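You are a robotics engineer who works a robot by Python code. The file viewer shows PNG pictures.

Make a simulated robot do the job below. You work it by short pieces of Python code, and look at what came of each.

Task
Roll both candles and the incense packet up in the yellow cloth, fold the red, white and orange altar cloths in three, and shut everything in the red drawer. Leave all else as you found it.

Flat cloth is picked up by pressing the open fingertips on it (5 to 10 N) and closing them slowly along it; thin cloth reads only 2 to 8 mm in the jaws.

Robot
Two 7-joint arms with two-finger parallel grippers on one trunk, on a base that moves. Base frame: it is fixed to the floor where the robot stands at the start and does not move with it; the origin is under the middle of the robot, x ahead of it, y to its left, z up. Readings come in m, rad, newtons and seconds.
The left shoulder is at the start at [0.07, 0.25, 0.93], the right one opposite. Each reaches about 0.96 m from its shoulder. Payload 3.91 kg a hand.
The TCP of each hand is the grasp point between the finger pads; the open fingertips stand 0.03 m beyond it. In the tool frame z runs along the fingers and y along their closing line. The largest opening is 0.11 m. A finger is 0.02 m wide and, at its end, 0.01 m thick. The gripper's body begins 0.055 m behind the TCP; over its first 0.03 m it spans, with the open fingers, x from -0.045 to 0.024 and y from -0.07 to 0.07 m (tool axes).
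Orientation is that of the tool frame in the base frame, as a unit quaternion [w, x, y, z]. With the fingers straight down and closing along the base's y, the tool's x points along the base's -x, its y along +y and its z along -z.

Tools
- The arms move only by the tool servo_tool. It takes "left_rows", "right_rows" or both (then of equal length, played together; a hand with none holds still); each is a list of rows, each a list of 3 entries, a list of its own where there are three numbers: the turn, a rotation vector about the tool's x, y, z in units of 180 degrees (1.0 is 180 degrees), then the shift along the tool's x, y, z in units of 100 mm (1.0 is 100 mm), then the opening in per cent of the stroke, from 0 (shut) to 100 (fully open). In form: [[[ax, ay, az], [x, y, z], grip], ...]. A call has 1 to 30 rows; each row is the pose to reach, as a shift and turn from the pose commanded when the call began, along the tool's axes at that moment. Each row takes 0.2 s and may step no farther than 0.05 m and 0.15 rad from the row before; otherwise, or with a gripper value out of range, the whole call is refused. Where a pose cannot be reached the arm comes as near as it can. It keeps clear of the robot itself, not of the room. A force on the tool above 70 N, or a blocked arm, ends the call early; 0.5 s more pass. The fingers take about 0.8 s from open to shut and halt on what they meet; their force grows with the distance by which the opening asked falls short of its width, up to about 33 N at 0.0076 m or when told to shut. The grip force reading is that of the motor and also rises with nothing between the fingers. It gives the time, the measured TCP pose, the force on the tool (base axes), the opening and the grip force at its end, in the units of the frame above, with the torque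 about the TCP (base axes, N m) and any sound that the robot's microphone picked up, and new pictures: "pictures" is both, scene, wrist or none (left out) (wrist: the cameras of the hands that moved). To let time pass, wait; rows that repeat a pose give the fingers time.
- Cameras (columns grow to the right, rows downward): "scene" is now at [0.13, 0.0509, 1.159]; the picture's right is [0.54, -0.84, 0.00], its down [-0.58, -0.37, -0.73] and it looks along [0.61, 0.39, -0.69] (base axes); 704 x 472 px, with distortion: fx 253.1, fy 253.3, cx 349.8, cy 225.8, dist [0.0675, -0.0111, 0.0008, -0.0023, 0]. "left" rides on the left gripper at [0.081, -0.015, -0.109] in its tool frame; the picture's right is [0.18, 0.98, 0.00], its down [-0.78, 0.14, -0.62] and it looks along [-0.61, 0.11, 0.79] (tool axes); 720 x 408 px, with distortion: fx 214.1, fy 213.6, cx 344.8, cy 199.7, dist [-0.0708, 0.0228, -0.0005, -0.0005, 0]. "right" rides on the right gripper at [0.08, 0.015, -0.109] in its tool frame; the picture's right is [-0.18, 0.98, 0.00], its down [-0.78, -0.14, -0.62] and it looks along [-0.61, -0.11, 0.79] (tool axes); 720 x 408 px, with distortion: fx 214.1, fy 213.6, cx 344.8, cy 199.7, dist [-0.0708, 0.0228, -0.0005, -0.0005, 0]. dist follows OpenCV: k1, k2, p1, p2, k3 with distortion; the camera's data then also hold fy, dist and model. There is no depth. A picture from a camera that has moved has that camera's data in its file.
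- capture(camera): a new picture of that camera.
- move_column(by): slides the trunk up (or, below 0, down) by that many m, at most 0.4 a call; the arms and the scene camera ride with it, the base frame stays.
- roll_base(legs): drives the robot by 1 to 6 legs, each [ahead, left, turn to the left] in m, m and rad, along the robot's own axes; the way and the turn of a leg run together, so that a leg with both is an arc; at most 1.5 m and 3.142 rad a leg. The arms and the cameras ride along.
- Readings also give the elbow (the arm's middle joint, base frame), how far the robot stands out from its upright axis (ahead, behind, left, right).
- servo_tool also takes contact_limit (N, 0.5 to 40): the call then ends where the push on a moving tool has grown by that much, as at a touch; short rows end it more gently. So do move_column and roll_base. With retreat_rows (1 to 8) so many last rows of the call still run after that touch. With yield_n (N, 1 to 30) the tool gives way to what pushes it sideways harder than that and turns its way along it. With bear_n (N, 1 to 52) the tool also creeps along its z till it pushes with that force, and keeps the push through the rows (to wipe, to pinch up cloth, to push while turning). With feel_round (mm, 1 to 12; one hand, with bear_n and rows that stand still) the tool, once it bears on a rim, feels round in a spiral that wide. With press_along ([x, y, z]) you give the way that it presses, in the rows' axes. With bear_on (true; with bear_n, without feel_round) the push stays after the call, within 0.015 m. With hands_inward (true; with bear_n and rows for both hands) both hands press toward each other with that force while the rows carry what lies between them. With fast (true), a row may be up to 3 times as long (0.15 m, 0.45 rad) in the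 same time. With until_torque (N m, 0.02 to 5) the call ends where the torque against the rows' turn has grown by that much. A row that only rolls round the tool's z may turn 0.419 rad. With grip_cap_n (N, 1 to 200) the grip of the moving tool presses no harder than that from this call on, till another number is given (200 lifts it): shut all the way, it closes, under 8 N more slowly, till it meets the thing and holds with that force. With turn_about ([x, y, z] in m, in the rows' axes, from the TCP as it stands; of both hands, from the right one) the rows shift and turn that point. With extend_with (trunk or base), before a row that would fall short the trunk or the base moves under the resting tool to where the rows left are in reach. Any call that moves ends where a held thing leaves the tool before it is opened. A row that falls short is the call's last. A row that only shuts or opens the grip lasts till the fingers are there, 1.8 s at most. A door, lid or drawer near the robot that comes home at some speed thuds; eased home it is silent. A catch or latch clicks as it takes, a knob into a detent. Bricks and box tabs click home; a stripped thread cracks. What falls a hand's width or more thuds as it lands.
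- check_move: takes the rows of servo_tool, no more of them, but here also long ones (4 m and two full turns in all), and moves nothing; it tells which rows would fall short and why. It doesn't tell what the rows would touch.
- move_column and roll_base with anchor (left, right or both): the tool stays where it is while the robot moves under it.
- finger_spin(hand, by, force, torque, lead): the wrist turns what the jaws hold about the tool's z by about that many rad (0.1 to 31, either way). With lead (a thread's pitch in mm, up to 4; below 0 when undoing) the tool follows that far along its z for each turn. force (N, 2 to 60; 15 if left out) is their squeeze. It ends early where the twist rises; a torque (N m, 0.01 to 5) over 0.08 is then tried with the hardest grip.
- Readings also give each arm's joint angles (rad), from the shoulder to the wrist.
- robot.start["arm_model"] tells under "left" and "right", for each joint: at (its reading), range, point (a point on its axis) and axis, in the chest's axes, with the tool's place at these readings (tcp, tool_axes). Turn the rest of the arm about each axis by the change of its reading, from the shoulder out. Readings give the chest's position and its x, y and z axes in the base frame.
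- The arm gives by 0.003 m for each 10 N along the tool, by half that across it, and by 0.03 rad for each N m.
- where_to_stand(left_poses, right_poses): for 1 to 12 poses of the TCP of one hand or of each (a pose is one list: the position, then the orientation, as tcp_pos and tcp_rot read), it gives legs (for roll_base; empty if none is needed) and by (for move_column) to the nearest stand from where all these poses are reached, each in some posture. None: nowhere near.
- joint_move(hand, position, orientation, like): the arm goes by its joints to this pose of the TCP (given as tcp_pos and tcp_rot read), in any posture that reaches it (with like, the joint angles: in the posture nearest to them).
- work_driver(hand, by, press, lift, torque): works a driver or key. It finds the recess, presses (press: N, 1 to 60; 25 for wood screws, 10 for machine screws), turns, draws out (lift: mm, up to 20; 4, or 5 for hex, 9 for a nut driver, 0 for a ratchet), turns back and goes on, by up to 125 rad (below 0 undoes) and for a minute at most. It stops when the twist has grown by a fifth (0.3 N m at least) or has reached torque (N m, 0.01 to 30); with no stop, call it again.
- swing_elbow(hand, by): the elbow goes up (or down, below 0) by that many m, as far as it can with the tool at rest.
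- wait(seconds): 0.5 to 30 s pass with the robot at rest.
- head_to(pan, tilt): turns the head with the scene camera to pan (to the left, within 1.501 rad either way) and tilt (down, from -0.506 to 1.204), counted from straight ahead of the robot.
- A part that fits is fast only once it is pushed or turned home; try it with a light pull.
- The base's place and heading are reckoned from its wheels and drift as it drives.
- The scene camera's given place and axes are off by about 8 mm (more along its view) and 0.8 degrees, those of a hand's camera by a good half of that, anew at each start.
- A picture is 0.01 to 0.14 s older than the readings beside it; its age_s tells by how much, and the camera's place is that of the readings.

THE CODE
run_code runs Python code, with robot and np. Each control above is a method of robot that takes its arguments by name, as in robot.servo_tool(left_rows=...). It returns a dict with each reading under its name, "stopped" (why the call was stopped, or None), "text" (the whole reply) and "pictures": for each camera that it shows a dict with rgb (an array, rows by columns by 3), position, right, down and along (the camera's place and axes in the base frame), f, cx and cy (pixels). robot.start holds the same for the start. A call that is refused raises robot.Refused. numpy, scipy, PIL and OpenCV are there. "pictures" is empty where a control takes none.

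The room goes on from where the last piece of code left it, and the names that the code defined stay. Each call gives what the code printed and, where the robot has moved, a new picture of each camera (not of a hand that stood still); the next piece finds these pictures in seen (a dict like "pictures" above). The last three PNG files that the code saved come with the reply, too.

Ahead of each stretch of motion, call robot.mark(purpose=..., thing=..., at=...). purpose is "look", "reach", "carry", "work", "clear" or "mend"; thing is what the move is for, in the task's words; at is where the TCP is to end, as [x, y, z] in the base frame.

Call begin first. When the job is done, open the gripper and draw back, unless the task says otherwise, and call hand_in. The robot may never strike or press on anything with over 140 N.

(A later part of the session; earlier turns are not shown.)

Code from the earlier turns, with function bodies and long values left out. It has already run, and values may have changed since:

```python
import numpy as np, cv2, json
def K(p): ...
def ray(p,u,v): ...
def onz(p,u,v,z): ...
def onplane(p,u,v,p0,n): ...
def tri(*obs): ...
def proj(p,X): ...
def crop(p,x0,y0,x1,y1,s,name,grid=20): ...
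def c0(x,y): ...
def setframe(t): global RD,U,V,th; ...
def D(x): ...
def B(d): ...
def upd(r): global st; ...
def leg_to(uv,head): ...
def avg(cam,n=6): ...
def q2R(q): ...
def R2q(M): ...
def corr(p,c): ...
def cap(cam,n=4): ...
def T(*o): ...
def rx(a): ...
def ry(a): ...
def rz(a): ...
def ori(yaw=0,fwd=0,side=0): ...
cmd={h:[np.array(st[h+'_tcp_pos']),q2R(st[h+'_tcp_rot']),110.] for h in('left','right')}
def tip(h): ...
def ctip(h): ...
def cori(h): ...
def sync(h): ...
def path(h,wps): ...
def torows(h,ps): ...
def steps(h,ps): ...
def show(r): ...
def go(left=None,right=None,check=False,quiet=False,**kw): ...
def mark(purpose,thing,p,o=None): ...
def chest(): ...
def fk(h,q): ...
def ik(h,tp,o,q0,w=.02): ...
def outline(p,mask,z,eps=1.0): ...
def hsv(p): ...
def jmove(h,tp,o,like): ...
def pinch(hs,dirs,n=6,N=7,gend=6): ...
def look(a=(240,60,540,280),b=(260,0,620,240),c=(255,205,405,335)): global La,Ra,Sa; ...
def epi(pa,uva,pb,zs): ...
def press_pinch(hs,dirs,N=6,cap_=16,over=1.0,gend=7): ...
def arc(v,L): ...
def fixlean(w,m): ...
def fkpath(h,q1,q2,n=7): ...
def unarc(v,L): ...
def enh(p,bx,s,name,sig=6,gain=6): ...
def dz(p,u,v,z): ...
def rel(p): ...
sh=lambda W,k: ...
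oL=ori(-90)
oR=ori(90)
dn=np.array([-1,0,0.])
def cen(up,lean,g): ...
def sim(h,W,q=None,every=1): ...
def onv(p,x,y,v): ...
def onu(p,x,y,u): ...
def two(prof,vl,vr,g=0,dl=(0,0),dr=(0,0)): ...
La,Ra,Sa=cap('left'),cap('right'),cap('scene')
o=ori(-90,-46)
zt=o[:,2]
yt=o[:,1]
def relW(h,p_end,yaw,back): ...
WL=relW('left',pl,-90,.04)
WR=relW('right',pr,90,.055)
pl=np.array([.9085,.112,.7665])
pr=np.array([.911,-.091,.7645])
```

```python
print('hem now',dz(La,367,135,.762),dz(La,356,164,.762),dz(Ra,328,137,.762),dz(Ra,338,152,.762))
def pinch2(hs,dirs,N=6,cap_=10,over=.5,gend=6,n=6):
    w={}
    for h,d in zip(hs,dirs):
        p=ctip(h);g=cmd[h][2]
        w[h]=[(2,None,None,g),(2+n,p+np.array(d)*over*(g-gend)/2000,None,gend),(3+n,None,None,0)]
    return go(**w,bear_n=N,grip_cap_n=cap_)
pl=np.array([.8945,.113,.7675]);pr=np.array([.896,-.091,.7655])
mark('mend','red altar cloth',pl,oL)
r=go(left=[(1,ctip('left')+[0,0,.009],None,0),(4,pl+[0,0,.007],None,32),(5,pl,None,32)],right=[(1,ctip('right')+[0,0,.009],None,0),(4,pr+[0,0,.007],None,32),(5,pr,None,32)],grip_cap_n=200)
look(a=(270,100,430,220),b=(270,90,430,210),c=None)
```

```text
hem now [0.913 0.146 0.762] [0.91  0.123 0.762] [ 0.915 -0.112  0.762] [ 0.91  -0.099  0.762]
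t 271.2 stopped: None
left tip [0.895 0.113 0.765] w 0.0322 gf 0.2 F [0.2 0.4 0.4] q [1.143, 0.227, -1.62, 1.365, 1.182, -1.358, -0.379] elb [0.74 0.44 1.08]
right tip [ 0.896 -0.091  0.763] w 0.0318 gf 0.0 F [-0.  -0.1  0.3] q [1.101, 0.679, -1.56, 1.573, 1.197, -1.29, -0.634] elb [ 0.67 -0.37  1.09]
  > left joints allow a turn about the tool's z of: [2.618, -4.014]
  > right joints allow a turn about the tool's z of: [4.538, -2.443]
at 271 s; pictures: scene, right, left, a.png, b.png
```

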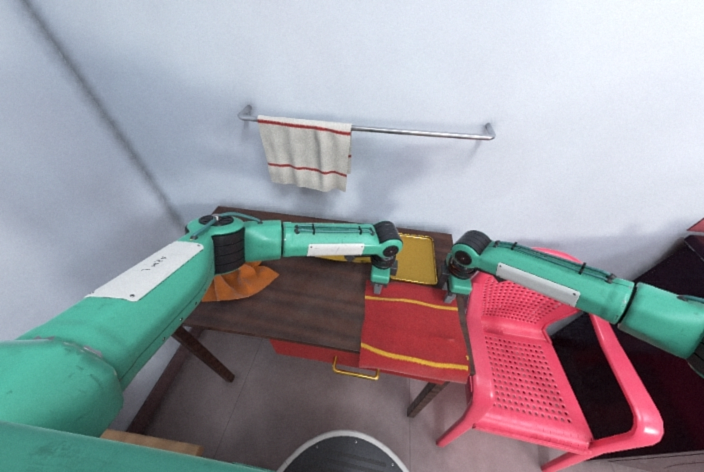

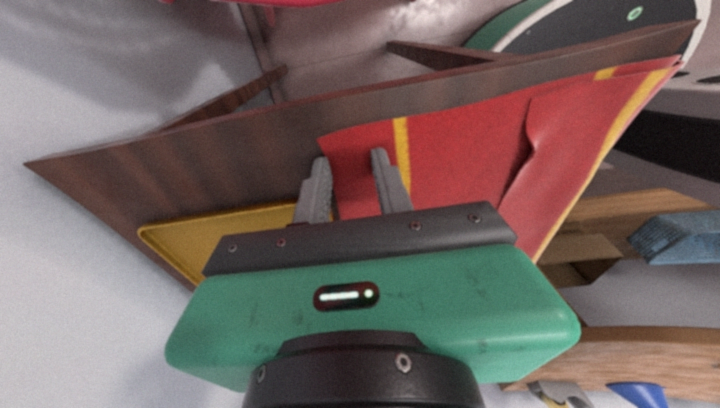

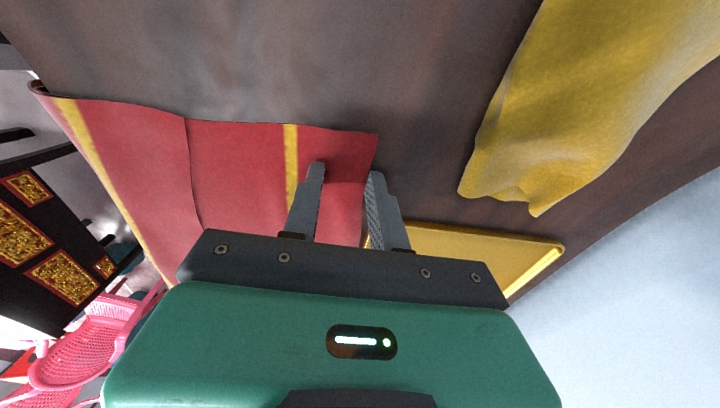

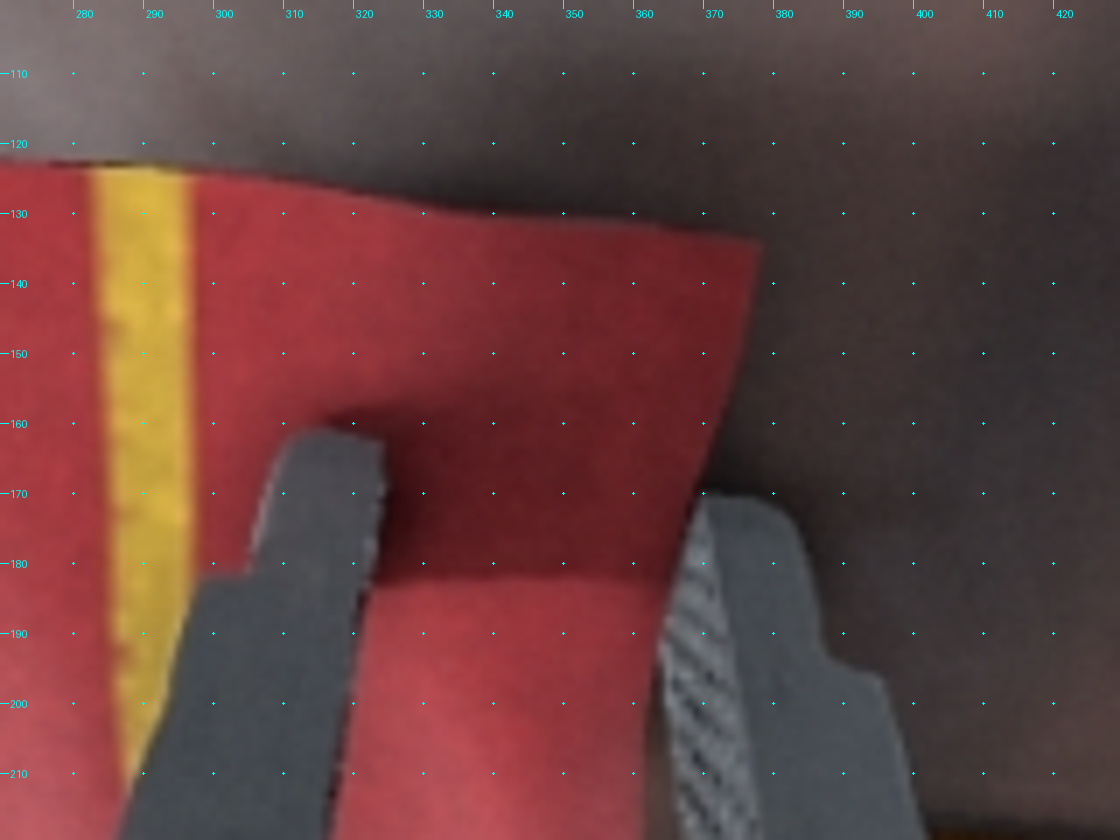

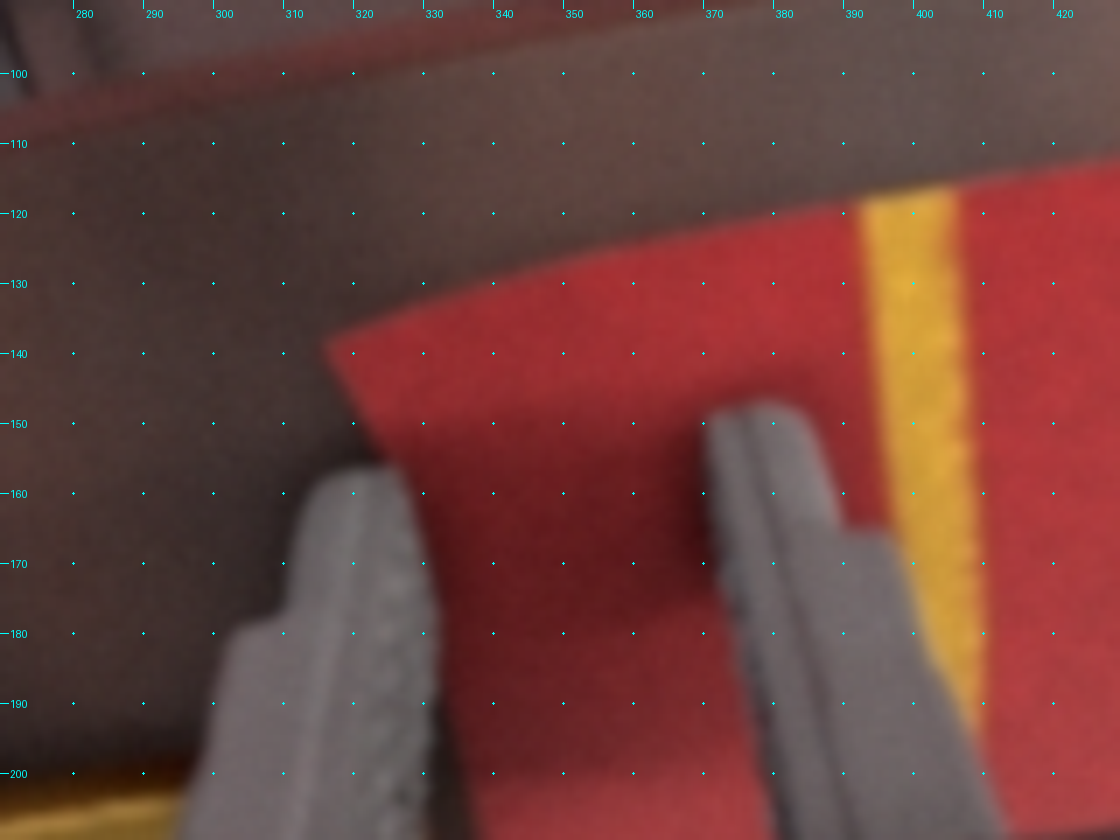

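```python
mark('reach','red altar cloth',[.888,.113,.764],oL)
r=pinch2(['left','right'],[dn,dn],N=7,cap_=12,over=.55)
look(a=(270,100,430,220),b=(270,90,430,210),c=(340,260,500,390))
```

```text
t 274.8 stopped: None
left tip [0.887 0.112 0.764] w 0.0022 gf 15.4 F [ 1.3 -1.2  6.4] q [1.133, 0.236, -1.618, 1.388, 1.166, -1.351, -0.361] elb [0.74 0.44 1.07]
right tip [ 0.889 -0.09   0.762] w 0.0022 gf 13.5 F [-0.1  0.8  9.1] q [1.094, 0.686, -1.56, 1.592, 1.183, -1.288, -0.616] elb [ 0.67 -0.37  1.09]
  > left joints allow a turn about the tool's z of: [2.618, -4.014]
  > right joints allow a turn about the tool's z of: [4.538, -2.443]
at 275 s; pictures: scene, right, left, a.png, b.png, c.png
```

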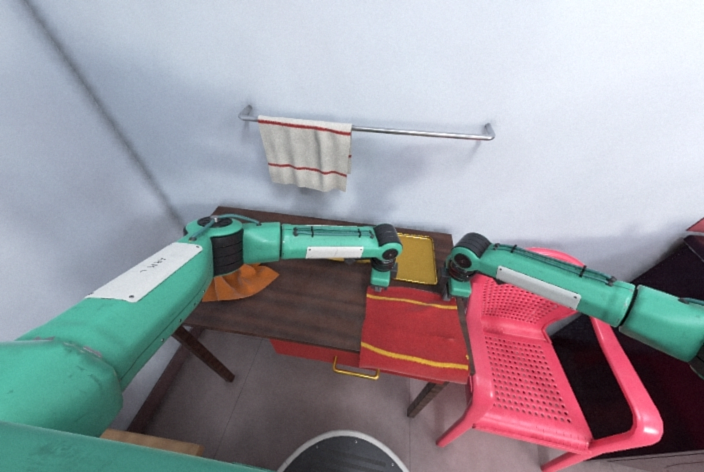

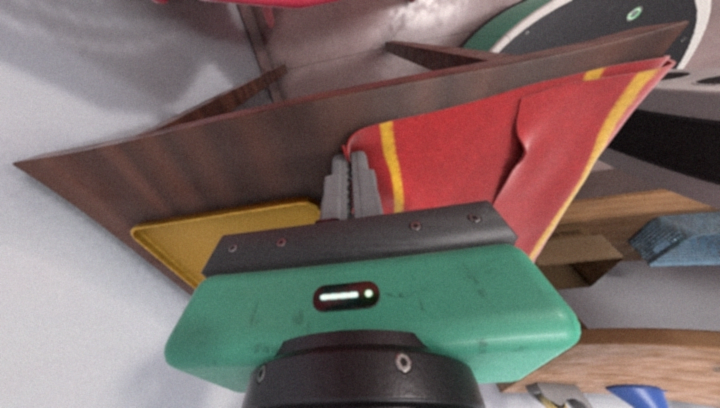

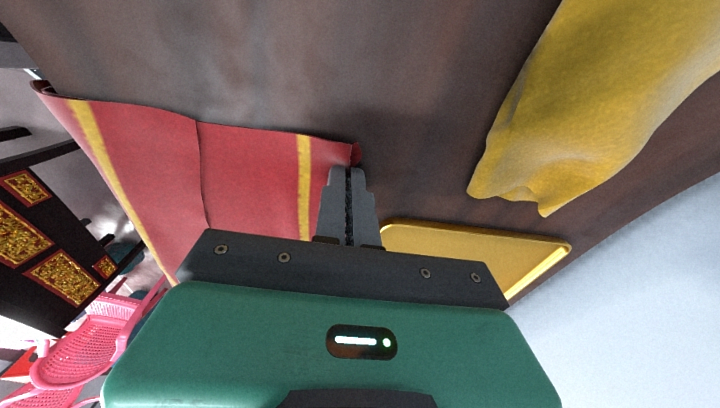

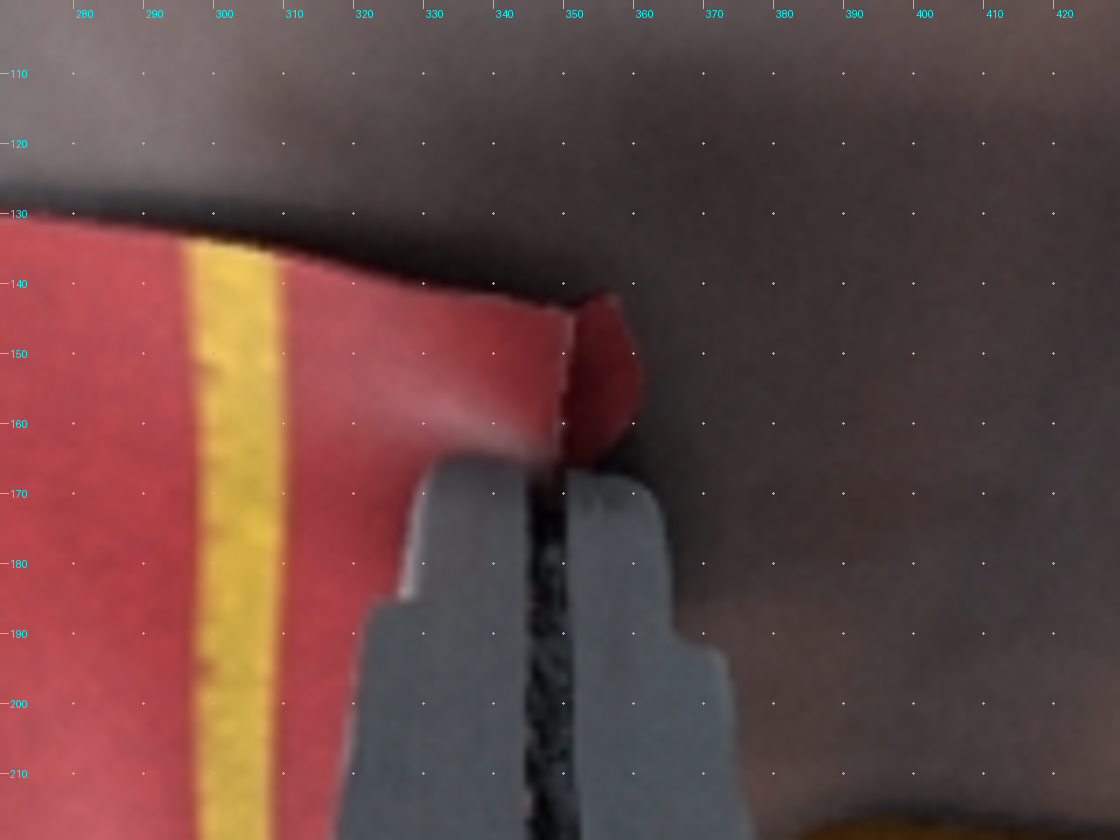

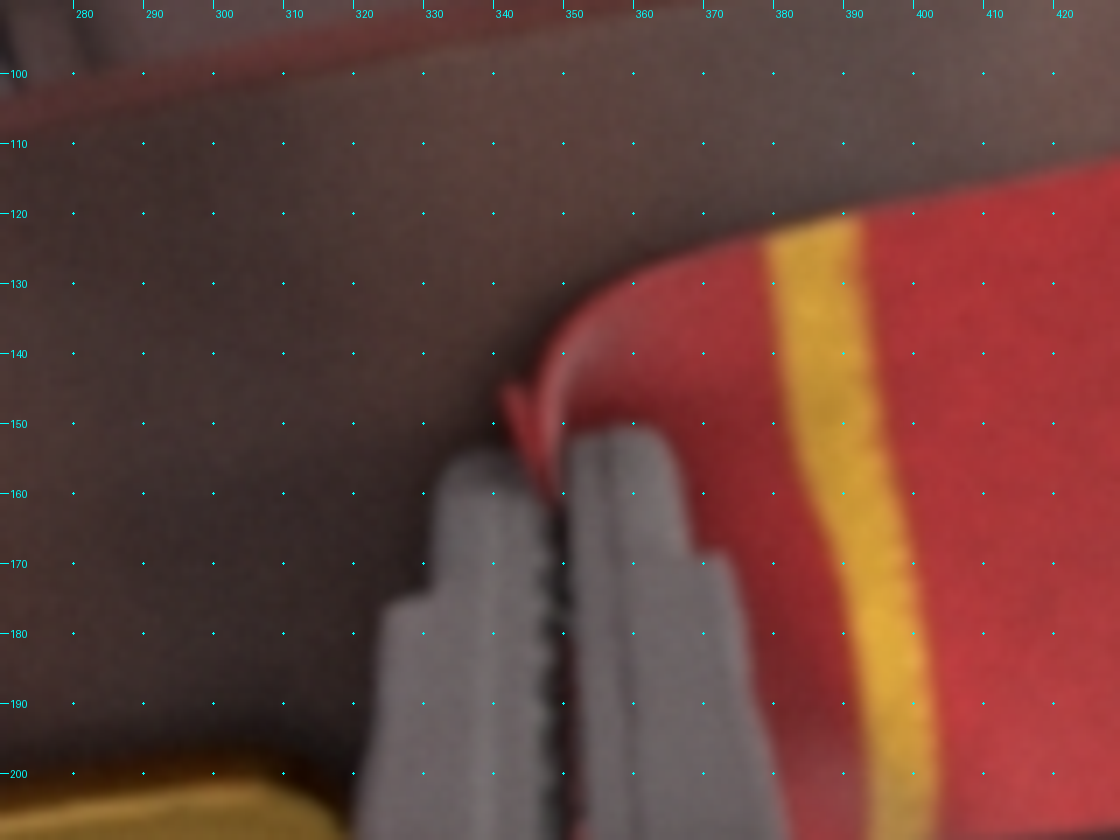

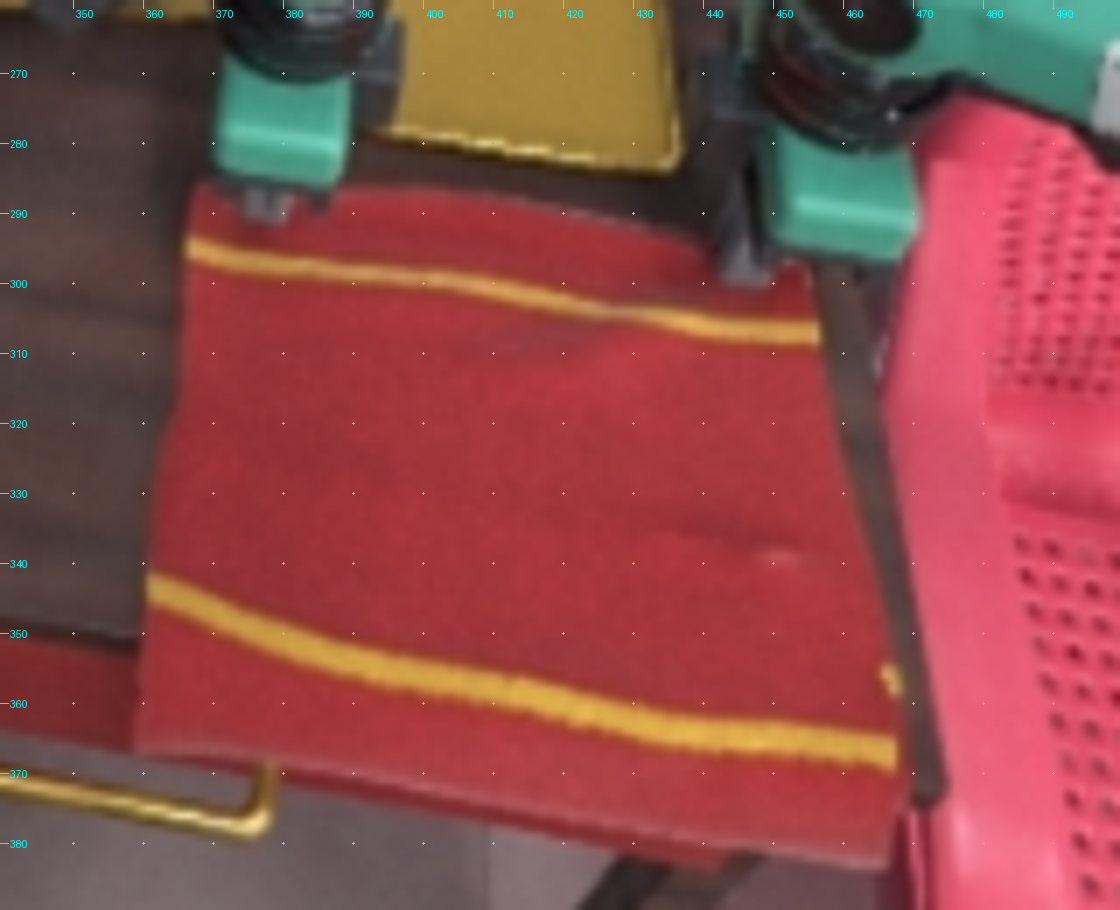

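```python
prof=[(3,.880,.800,-4),(6,.848,.843,5),(9,.792,.858,18),(12,.737,.836,32),(16,.701,.790,46)]
W=two(prof,.112,-.090,dr=(-.002,-.002))
go(**W,check=True)
mark('work','red altar cloth',[.701,.112,.79],ori(-90,46))
r=go(**W)
look(a=(200,40,520,260),b=(180,30,500,250),c=(340,280,500,400))
```

```text
left steps 0.024 0.081
right steps 0.024 0.081
every row is in reach
t 278.5 stopped: None
left tip [0.7   0.111 0.788] w 0.0022 gf 14.4 F [ 0.2 -1.5  0.2] q [1.03, 0.185, -2.084, 2.08, 0.119, -1.812, 0.536] elb [0.72 0.43 1.03]
right tip [ 0.699 -0.091  0.785] w 0.0022 gf 13.3 F [0.4 0.7 0.1] q [0.693, 0.951, -1.808, 2.328, -0.307, -1.412, 0.19] elb [ 0.53 -0.44  1.05]
  > left joints allow a turn about the tool's z of: [4.189, -3.84]
  > right joints allow a turn about the tool's z of: [4.538, -3.665]
at 278 s; pictures: scene, right, left, a.png, b.png, c.png
```

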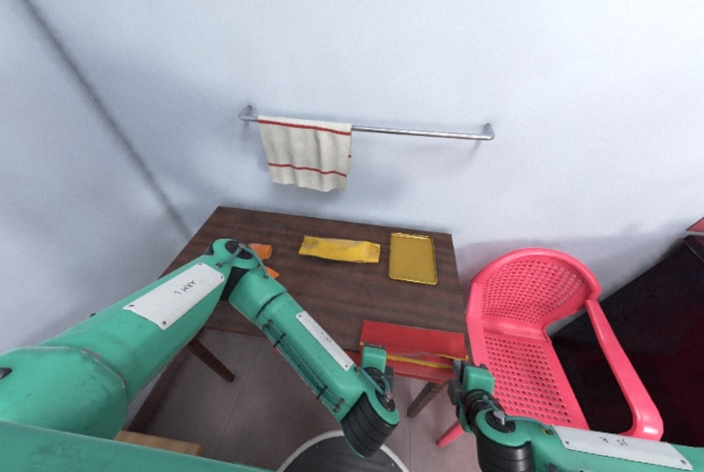

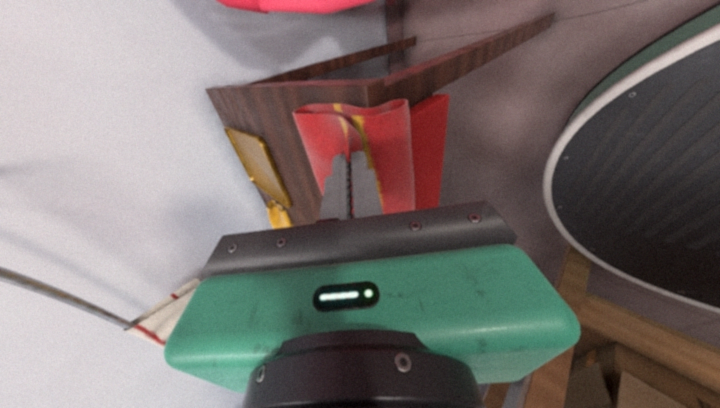

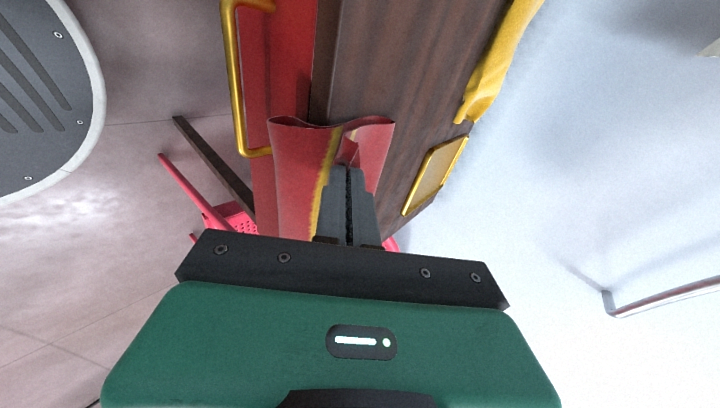

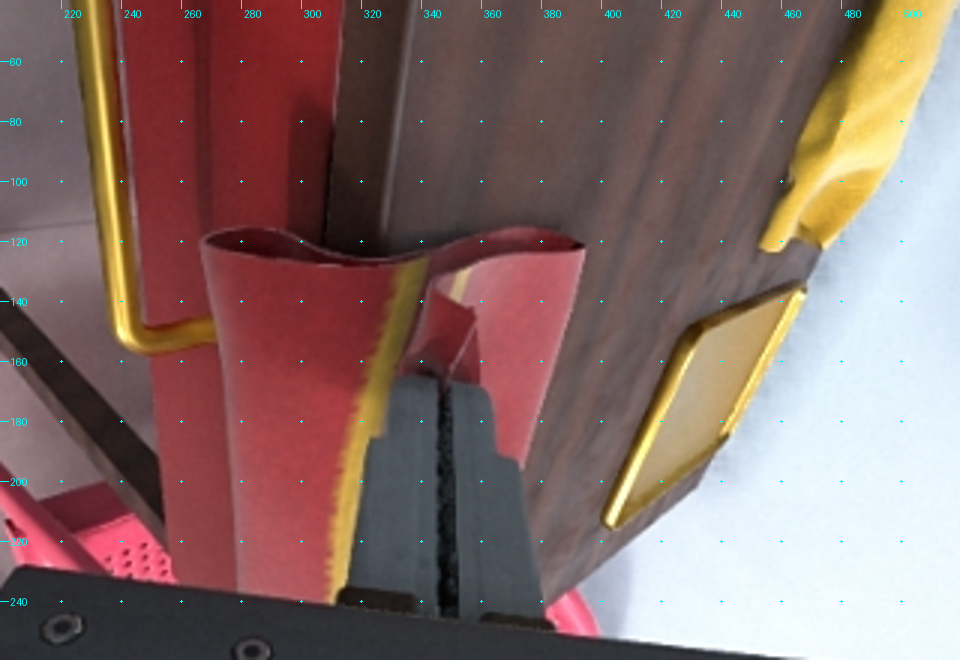

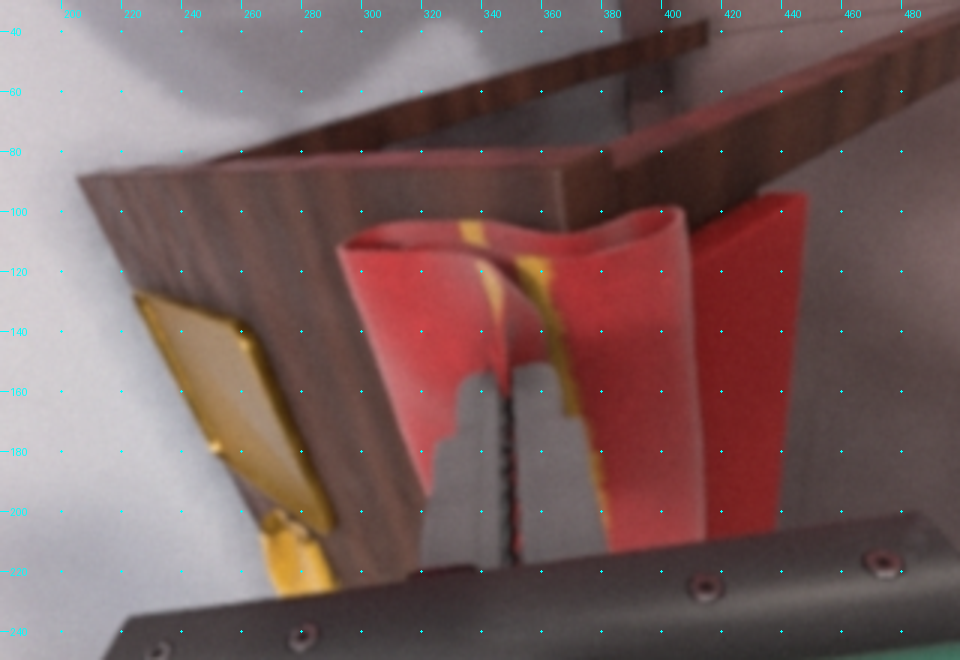

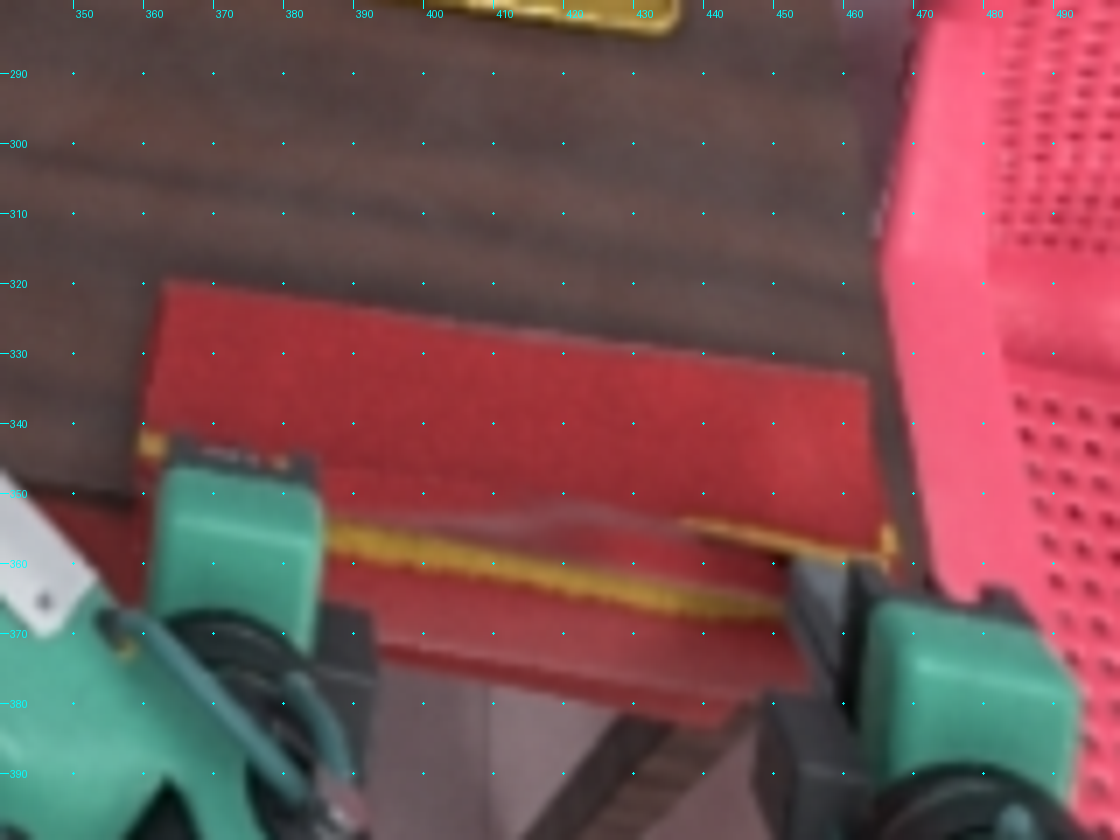

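```python
print('far apex',[dz(Sa,*a,.772) for a in [(363,320),(410,326),(463,333.5)]],'near',T((La,267,119),(Sa,359,367)))
sync('left');sync('right')
o=ori(-90,46);zt=o[:,2];yt=o[:,1]
def relN(h,yaw):
    p=ctip(h)
    return [(4,p+yt*.014,None,30),(8,p+yt*.022-zt*.028,ori(yaw,40),32)]
WL=relN('left',-90);WR=relN('right',90)
go(left=WL,right=WR,check=True)
mark('clear','red altar cloth',WL[-1][1],o)
r=go(left=WL,right=WR,grip_cap_n=200)
look(a=(200,40,520,260),b=(180,30,500,250),c=(340,280,500,400))
```

```text
far apex [array([0.772, 0.143, 0.772]), array([0.777, 0.015, 0.772]), array([ 0.782, -0.124,  0.772])] near (array([0.667, 0.139, 0.737]), [0.0013, 0.0013])
left steps 0.01 0.024
right steps 0.01 0.026
every row is in reach
t 280.8 stopped: None
left tip [0.696 0.112 0.823] w 0.0333 gf 0.1 F [ 0.2 -0.5  0.2] q [1.063, 0.215, -1.983, 2.171, 0.255, -1.827, 0.482] elb [0.72 0.44 1.04]
right tip [ 0.694 -0.091  0.821] w 0.0303 gf 0.1 F [-0.  -0.4  0.3] q [0.775, 0.984, -1.772, 2.436, -0.096, -1.452, 0.117] elb [ 0.54 -0.45  1.07]
  > left joints allow a turn about the tool's z of: [4.363, -4.014]
  > right joints allow a turn about the tool's z of: [4.538, -3.665]
at 281 s; pictures: scene, right, left, a.png, b.png, c.png
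```

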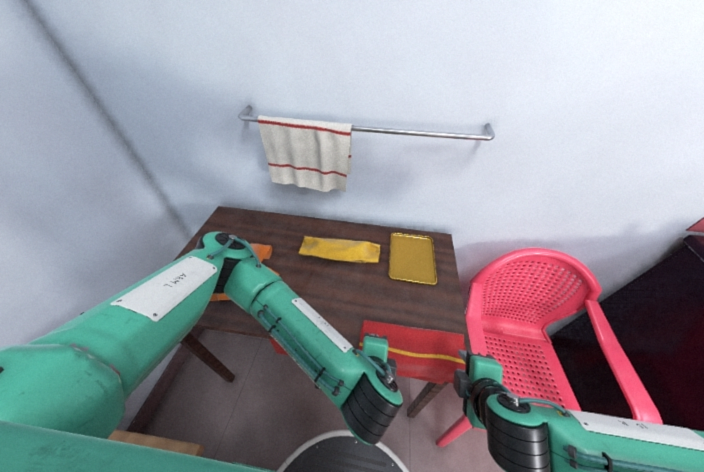

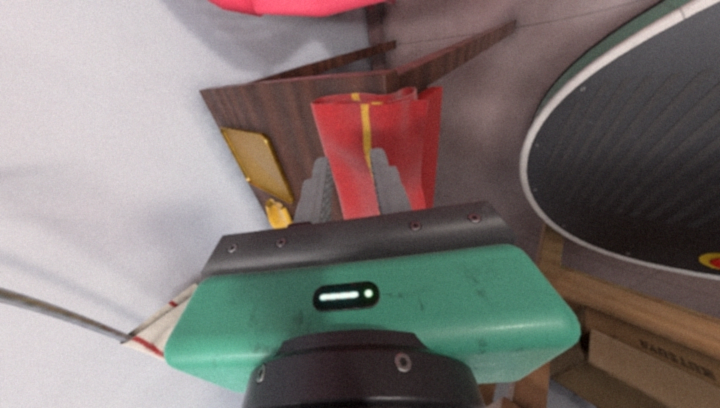

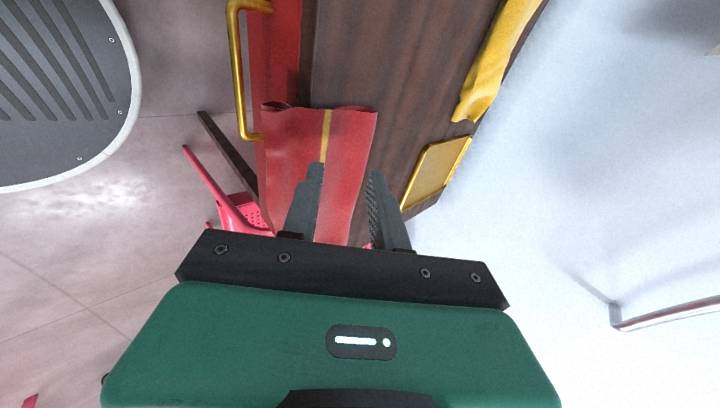

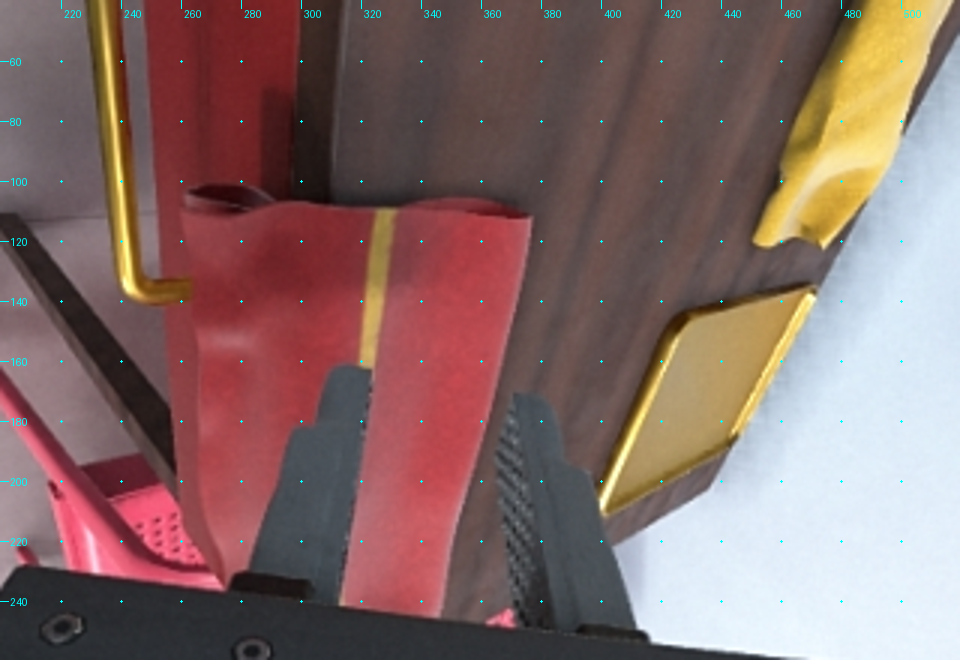

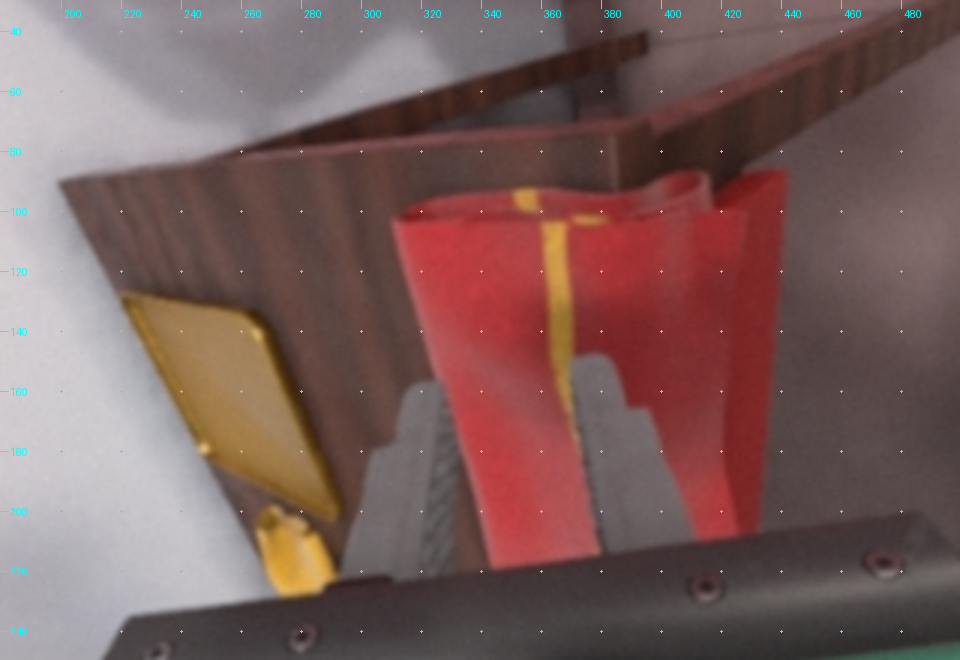

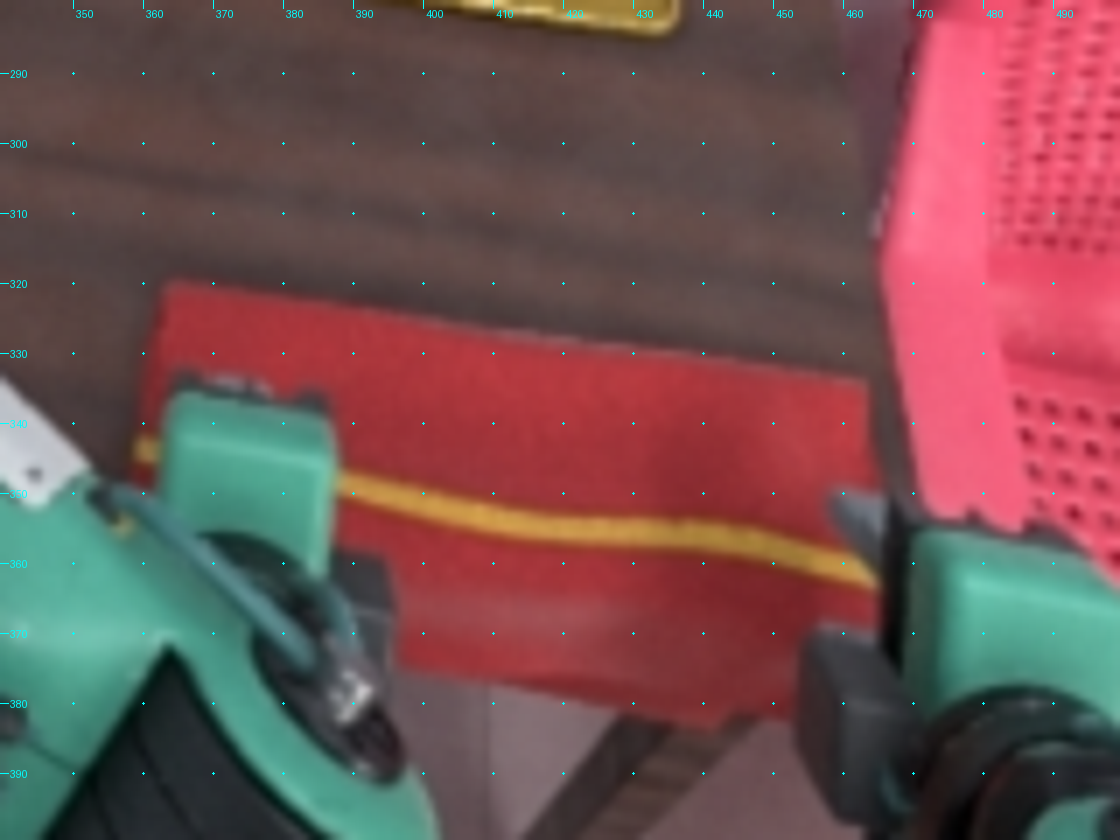

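```python
pl=[.738,.108,.7695];pr=[.738,-.088,.768]
mark('work','red altar cloth',[.76,.108,.766],oL)
r=go(left=[(3,[.722,.109,.80],ori(-90,22),16),(6,pl,ori(-90,4),12)],right=[(3,[.722,-.089,.798],ori(90,22),16),(6,pr,ori(90,4),12)],quiet=True)
r=go(left=[(2,None,None,None),(6,ctip('left')+[.021,0,0],None,None)],right=[(2,None,None,None),(6,ctip('right')+[.021,0,0],None,None)],bear_n=2.5)
look(a=(200,40,520,260),b=(180,30,500,250),c=(340,280,500,400))
```

```text
t 285.1 stopped: None
left tip [0.759 0.108 0.765] w 0.0104 gf 0.1 F [0.2 0.3 2.3] q [1.079, 0.311, -1.712, 1.799, 0.963, -1.412, 0.016] elb [0.72 0.47 1.06]
right tip [ 0.759 -0.088  0.764] w 0.0104 gf 0.2 F [-0.8 -0.1  2.4] q [1.005, 0.853, -1.634, 2.023, 0.939, -1.292, -0.304] elb [ 0.61 -0.42  1.09]
  > left joints allow a turn about the tool's z of: [3.316, -4.014]
  > right joints allow a turn about the tool's z of: [4.538, -2.967]
at 285 s; pictures: scene, right, left, a.png, b.png, c.png
```

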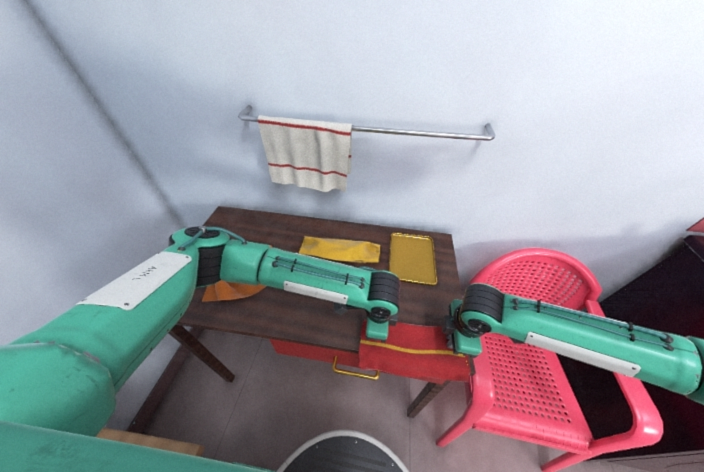

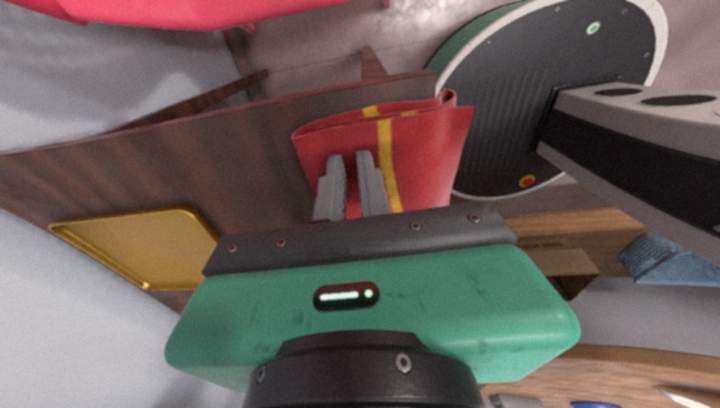

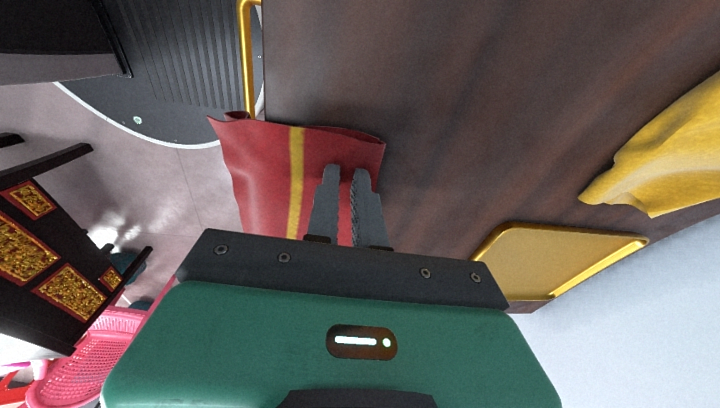

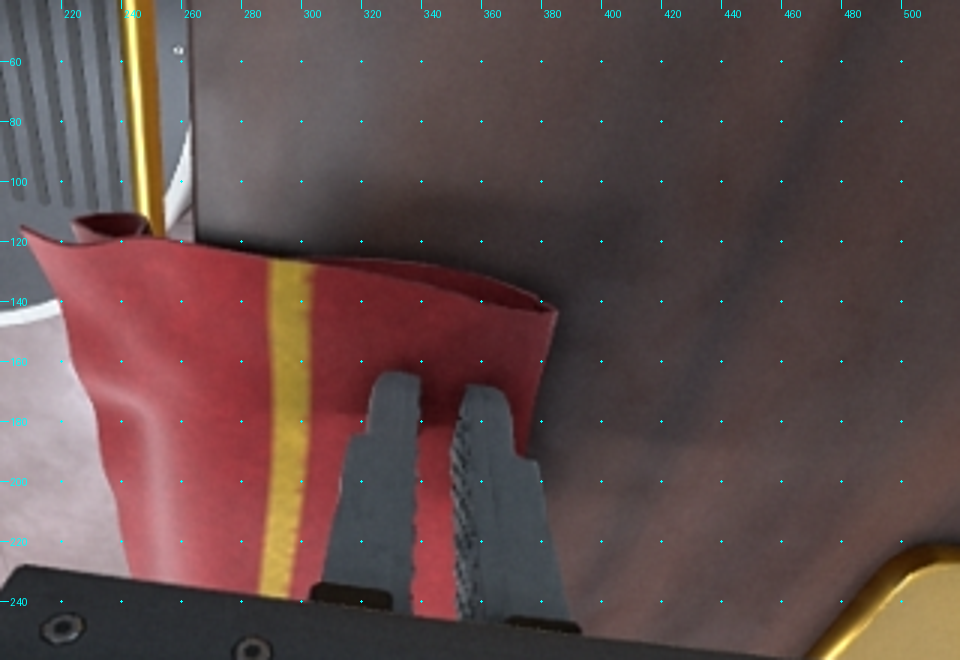

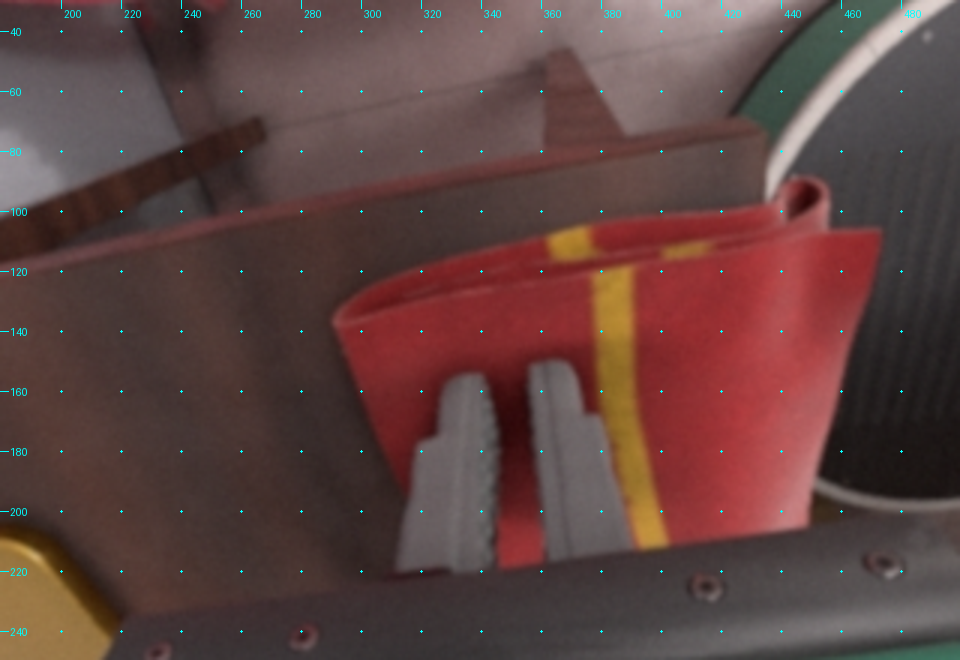

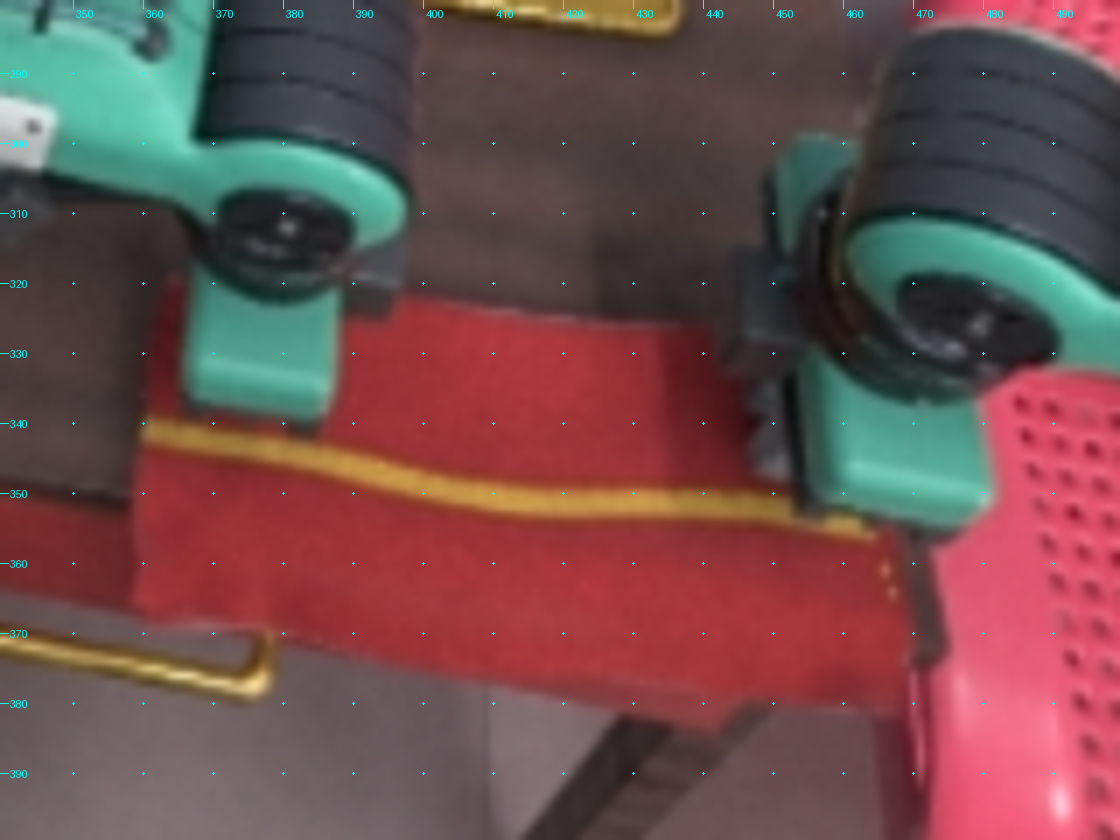

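```python
print('far',dz(La,385,143,.772),dz(Ra,291,137,.772),'loop',onv(La,224,114,.139),onv(Ra,455,95,-.121),'hem',onv(La,206,115.5,.139),onv(Ra,473,106,-.115))
r=go(left=[(4,ctip('left')+[.016,0,0],None,None)],right=[(4,ctip('right')+[.009,0,0],None,None)],bear_n=3)
look(a=(200,40,520,260),b=(180,30,500,250),c=(340,280,500,400))
```

```text
far [0.782 0.141 0.772] [ 0.794 -0.116  0.772] loop [0.676 0.139 0.757] [ 0.68  -0.121  0.754] hem [0.668 0.139 0.764] [ 0.671 -0.115  0.764]
t 286.3 stopped: None
left tip [0.776 0.108 0.766] w 0.0104 gf 0.1 F [-0.7  0.3  2.6] q [1.087, 0.307, -1.702, 1.758, 0.983, -1.401, -0.023] elb [0.72 0.47 1.06]
right tip [ 0.767 -0.088  0.764] w 0.0104 gf 0.1 F [-0.8 -0.4  2.6] q [1.012, 0.845, -1.628, 2.0, 0.955, -1.29, -0.321] elb [ 0.62 -0.42  1.09]
  > left joints allow a turn about the tool's z of: [3.142, -4.014]
  > right joints allow a turn about the tool's z of: [4.538, -2.967]
at 286 s; pictures: scene, right, left, a.png, b.png, c.png
```

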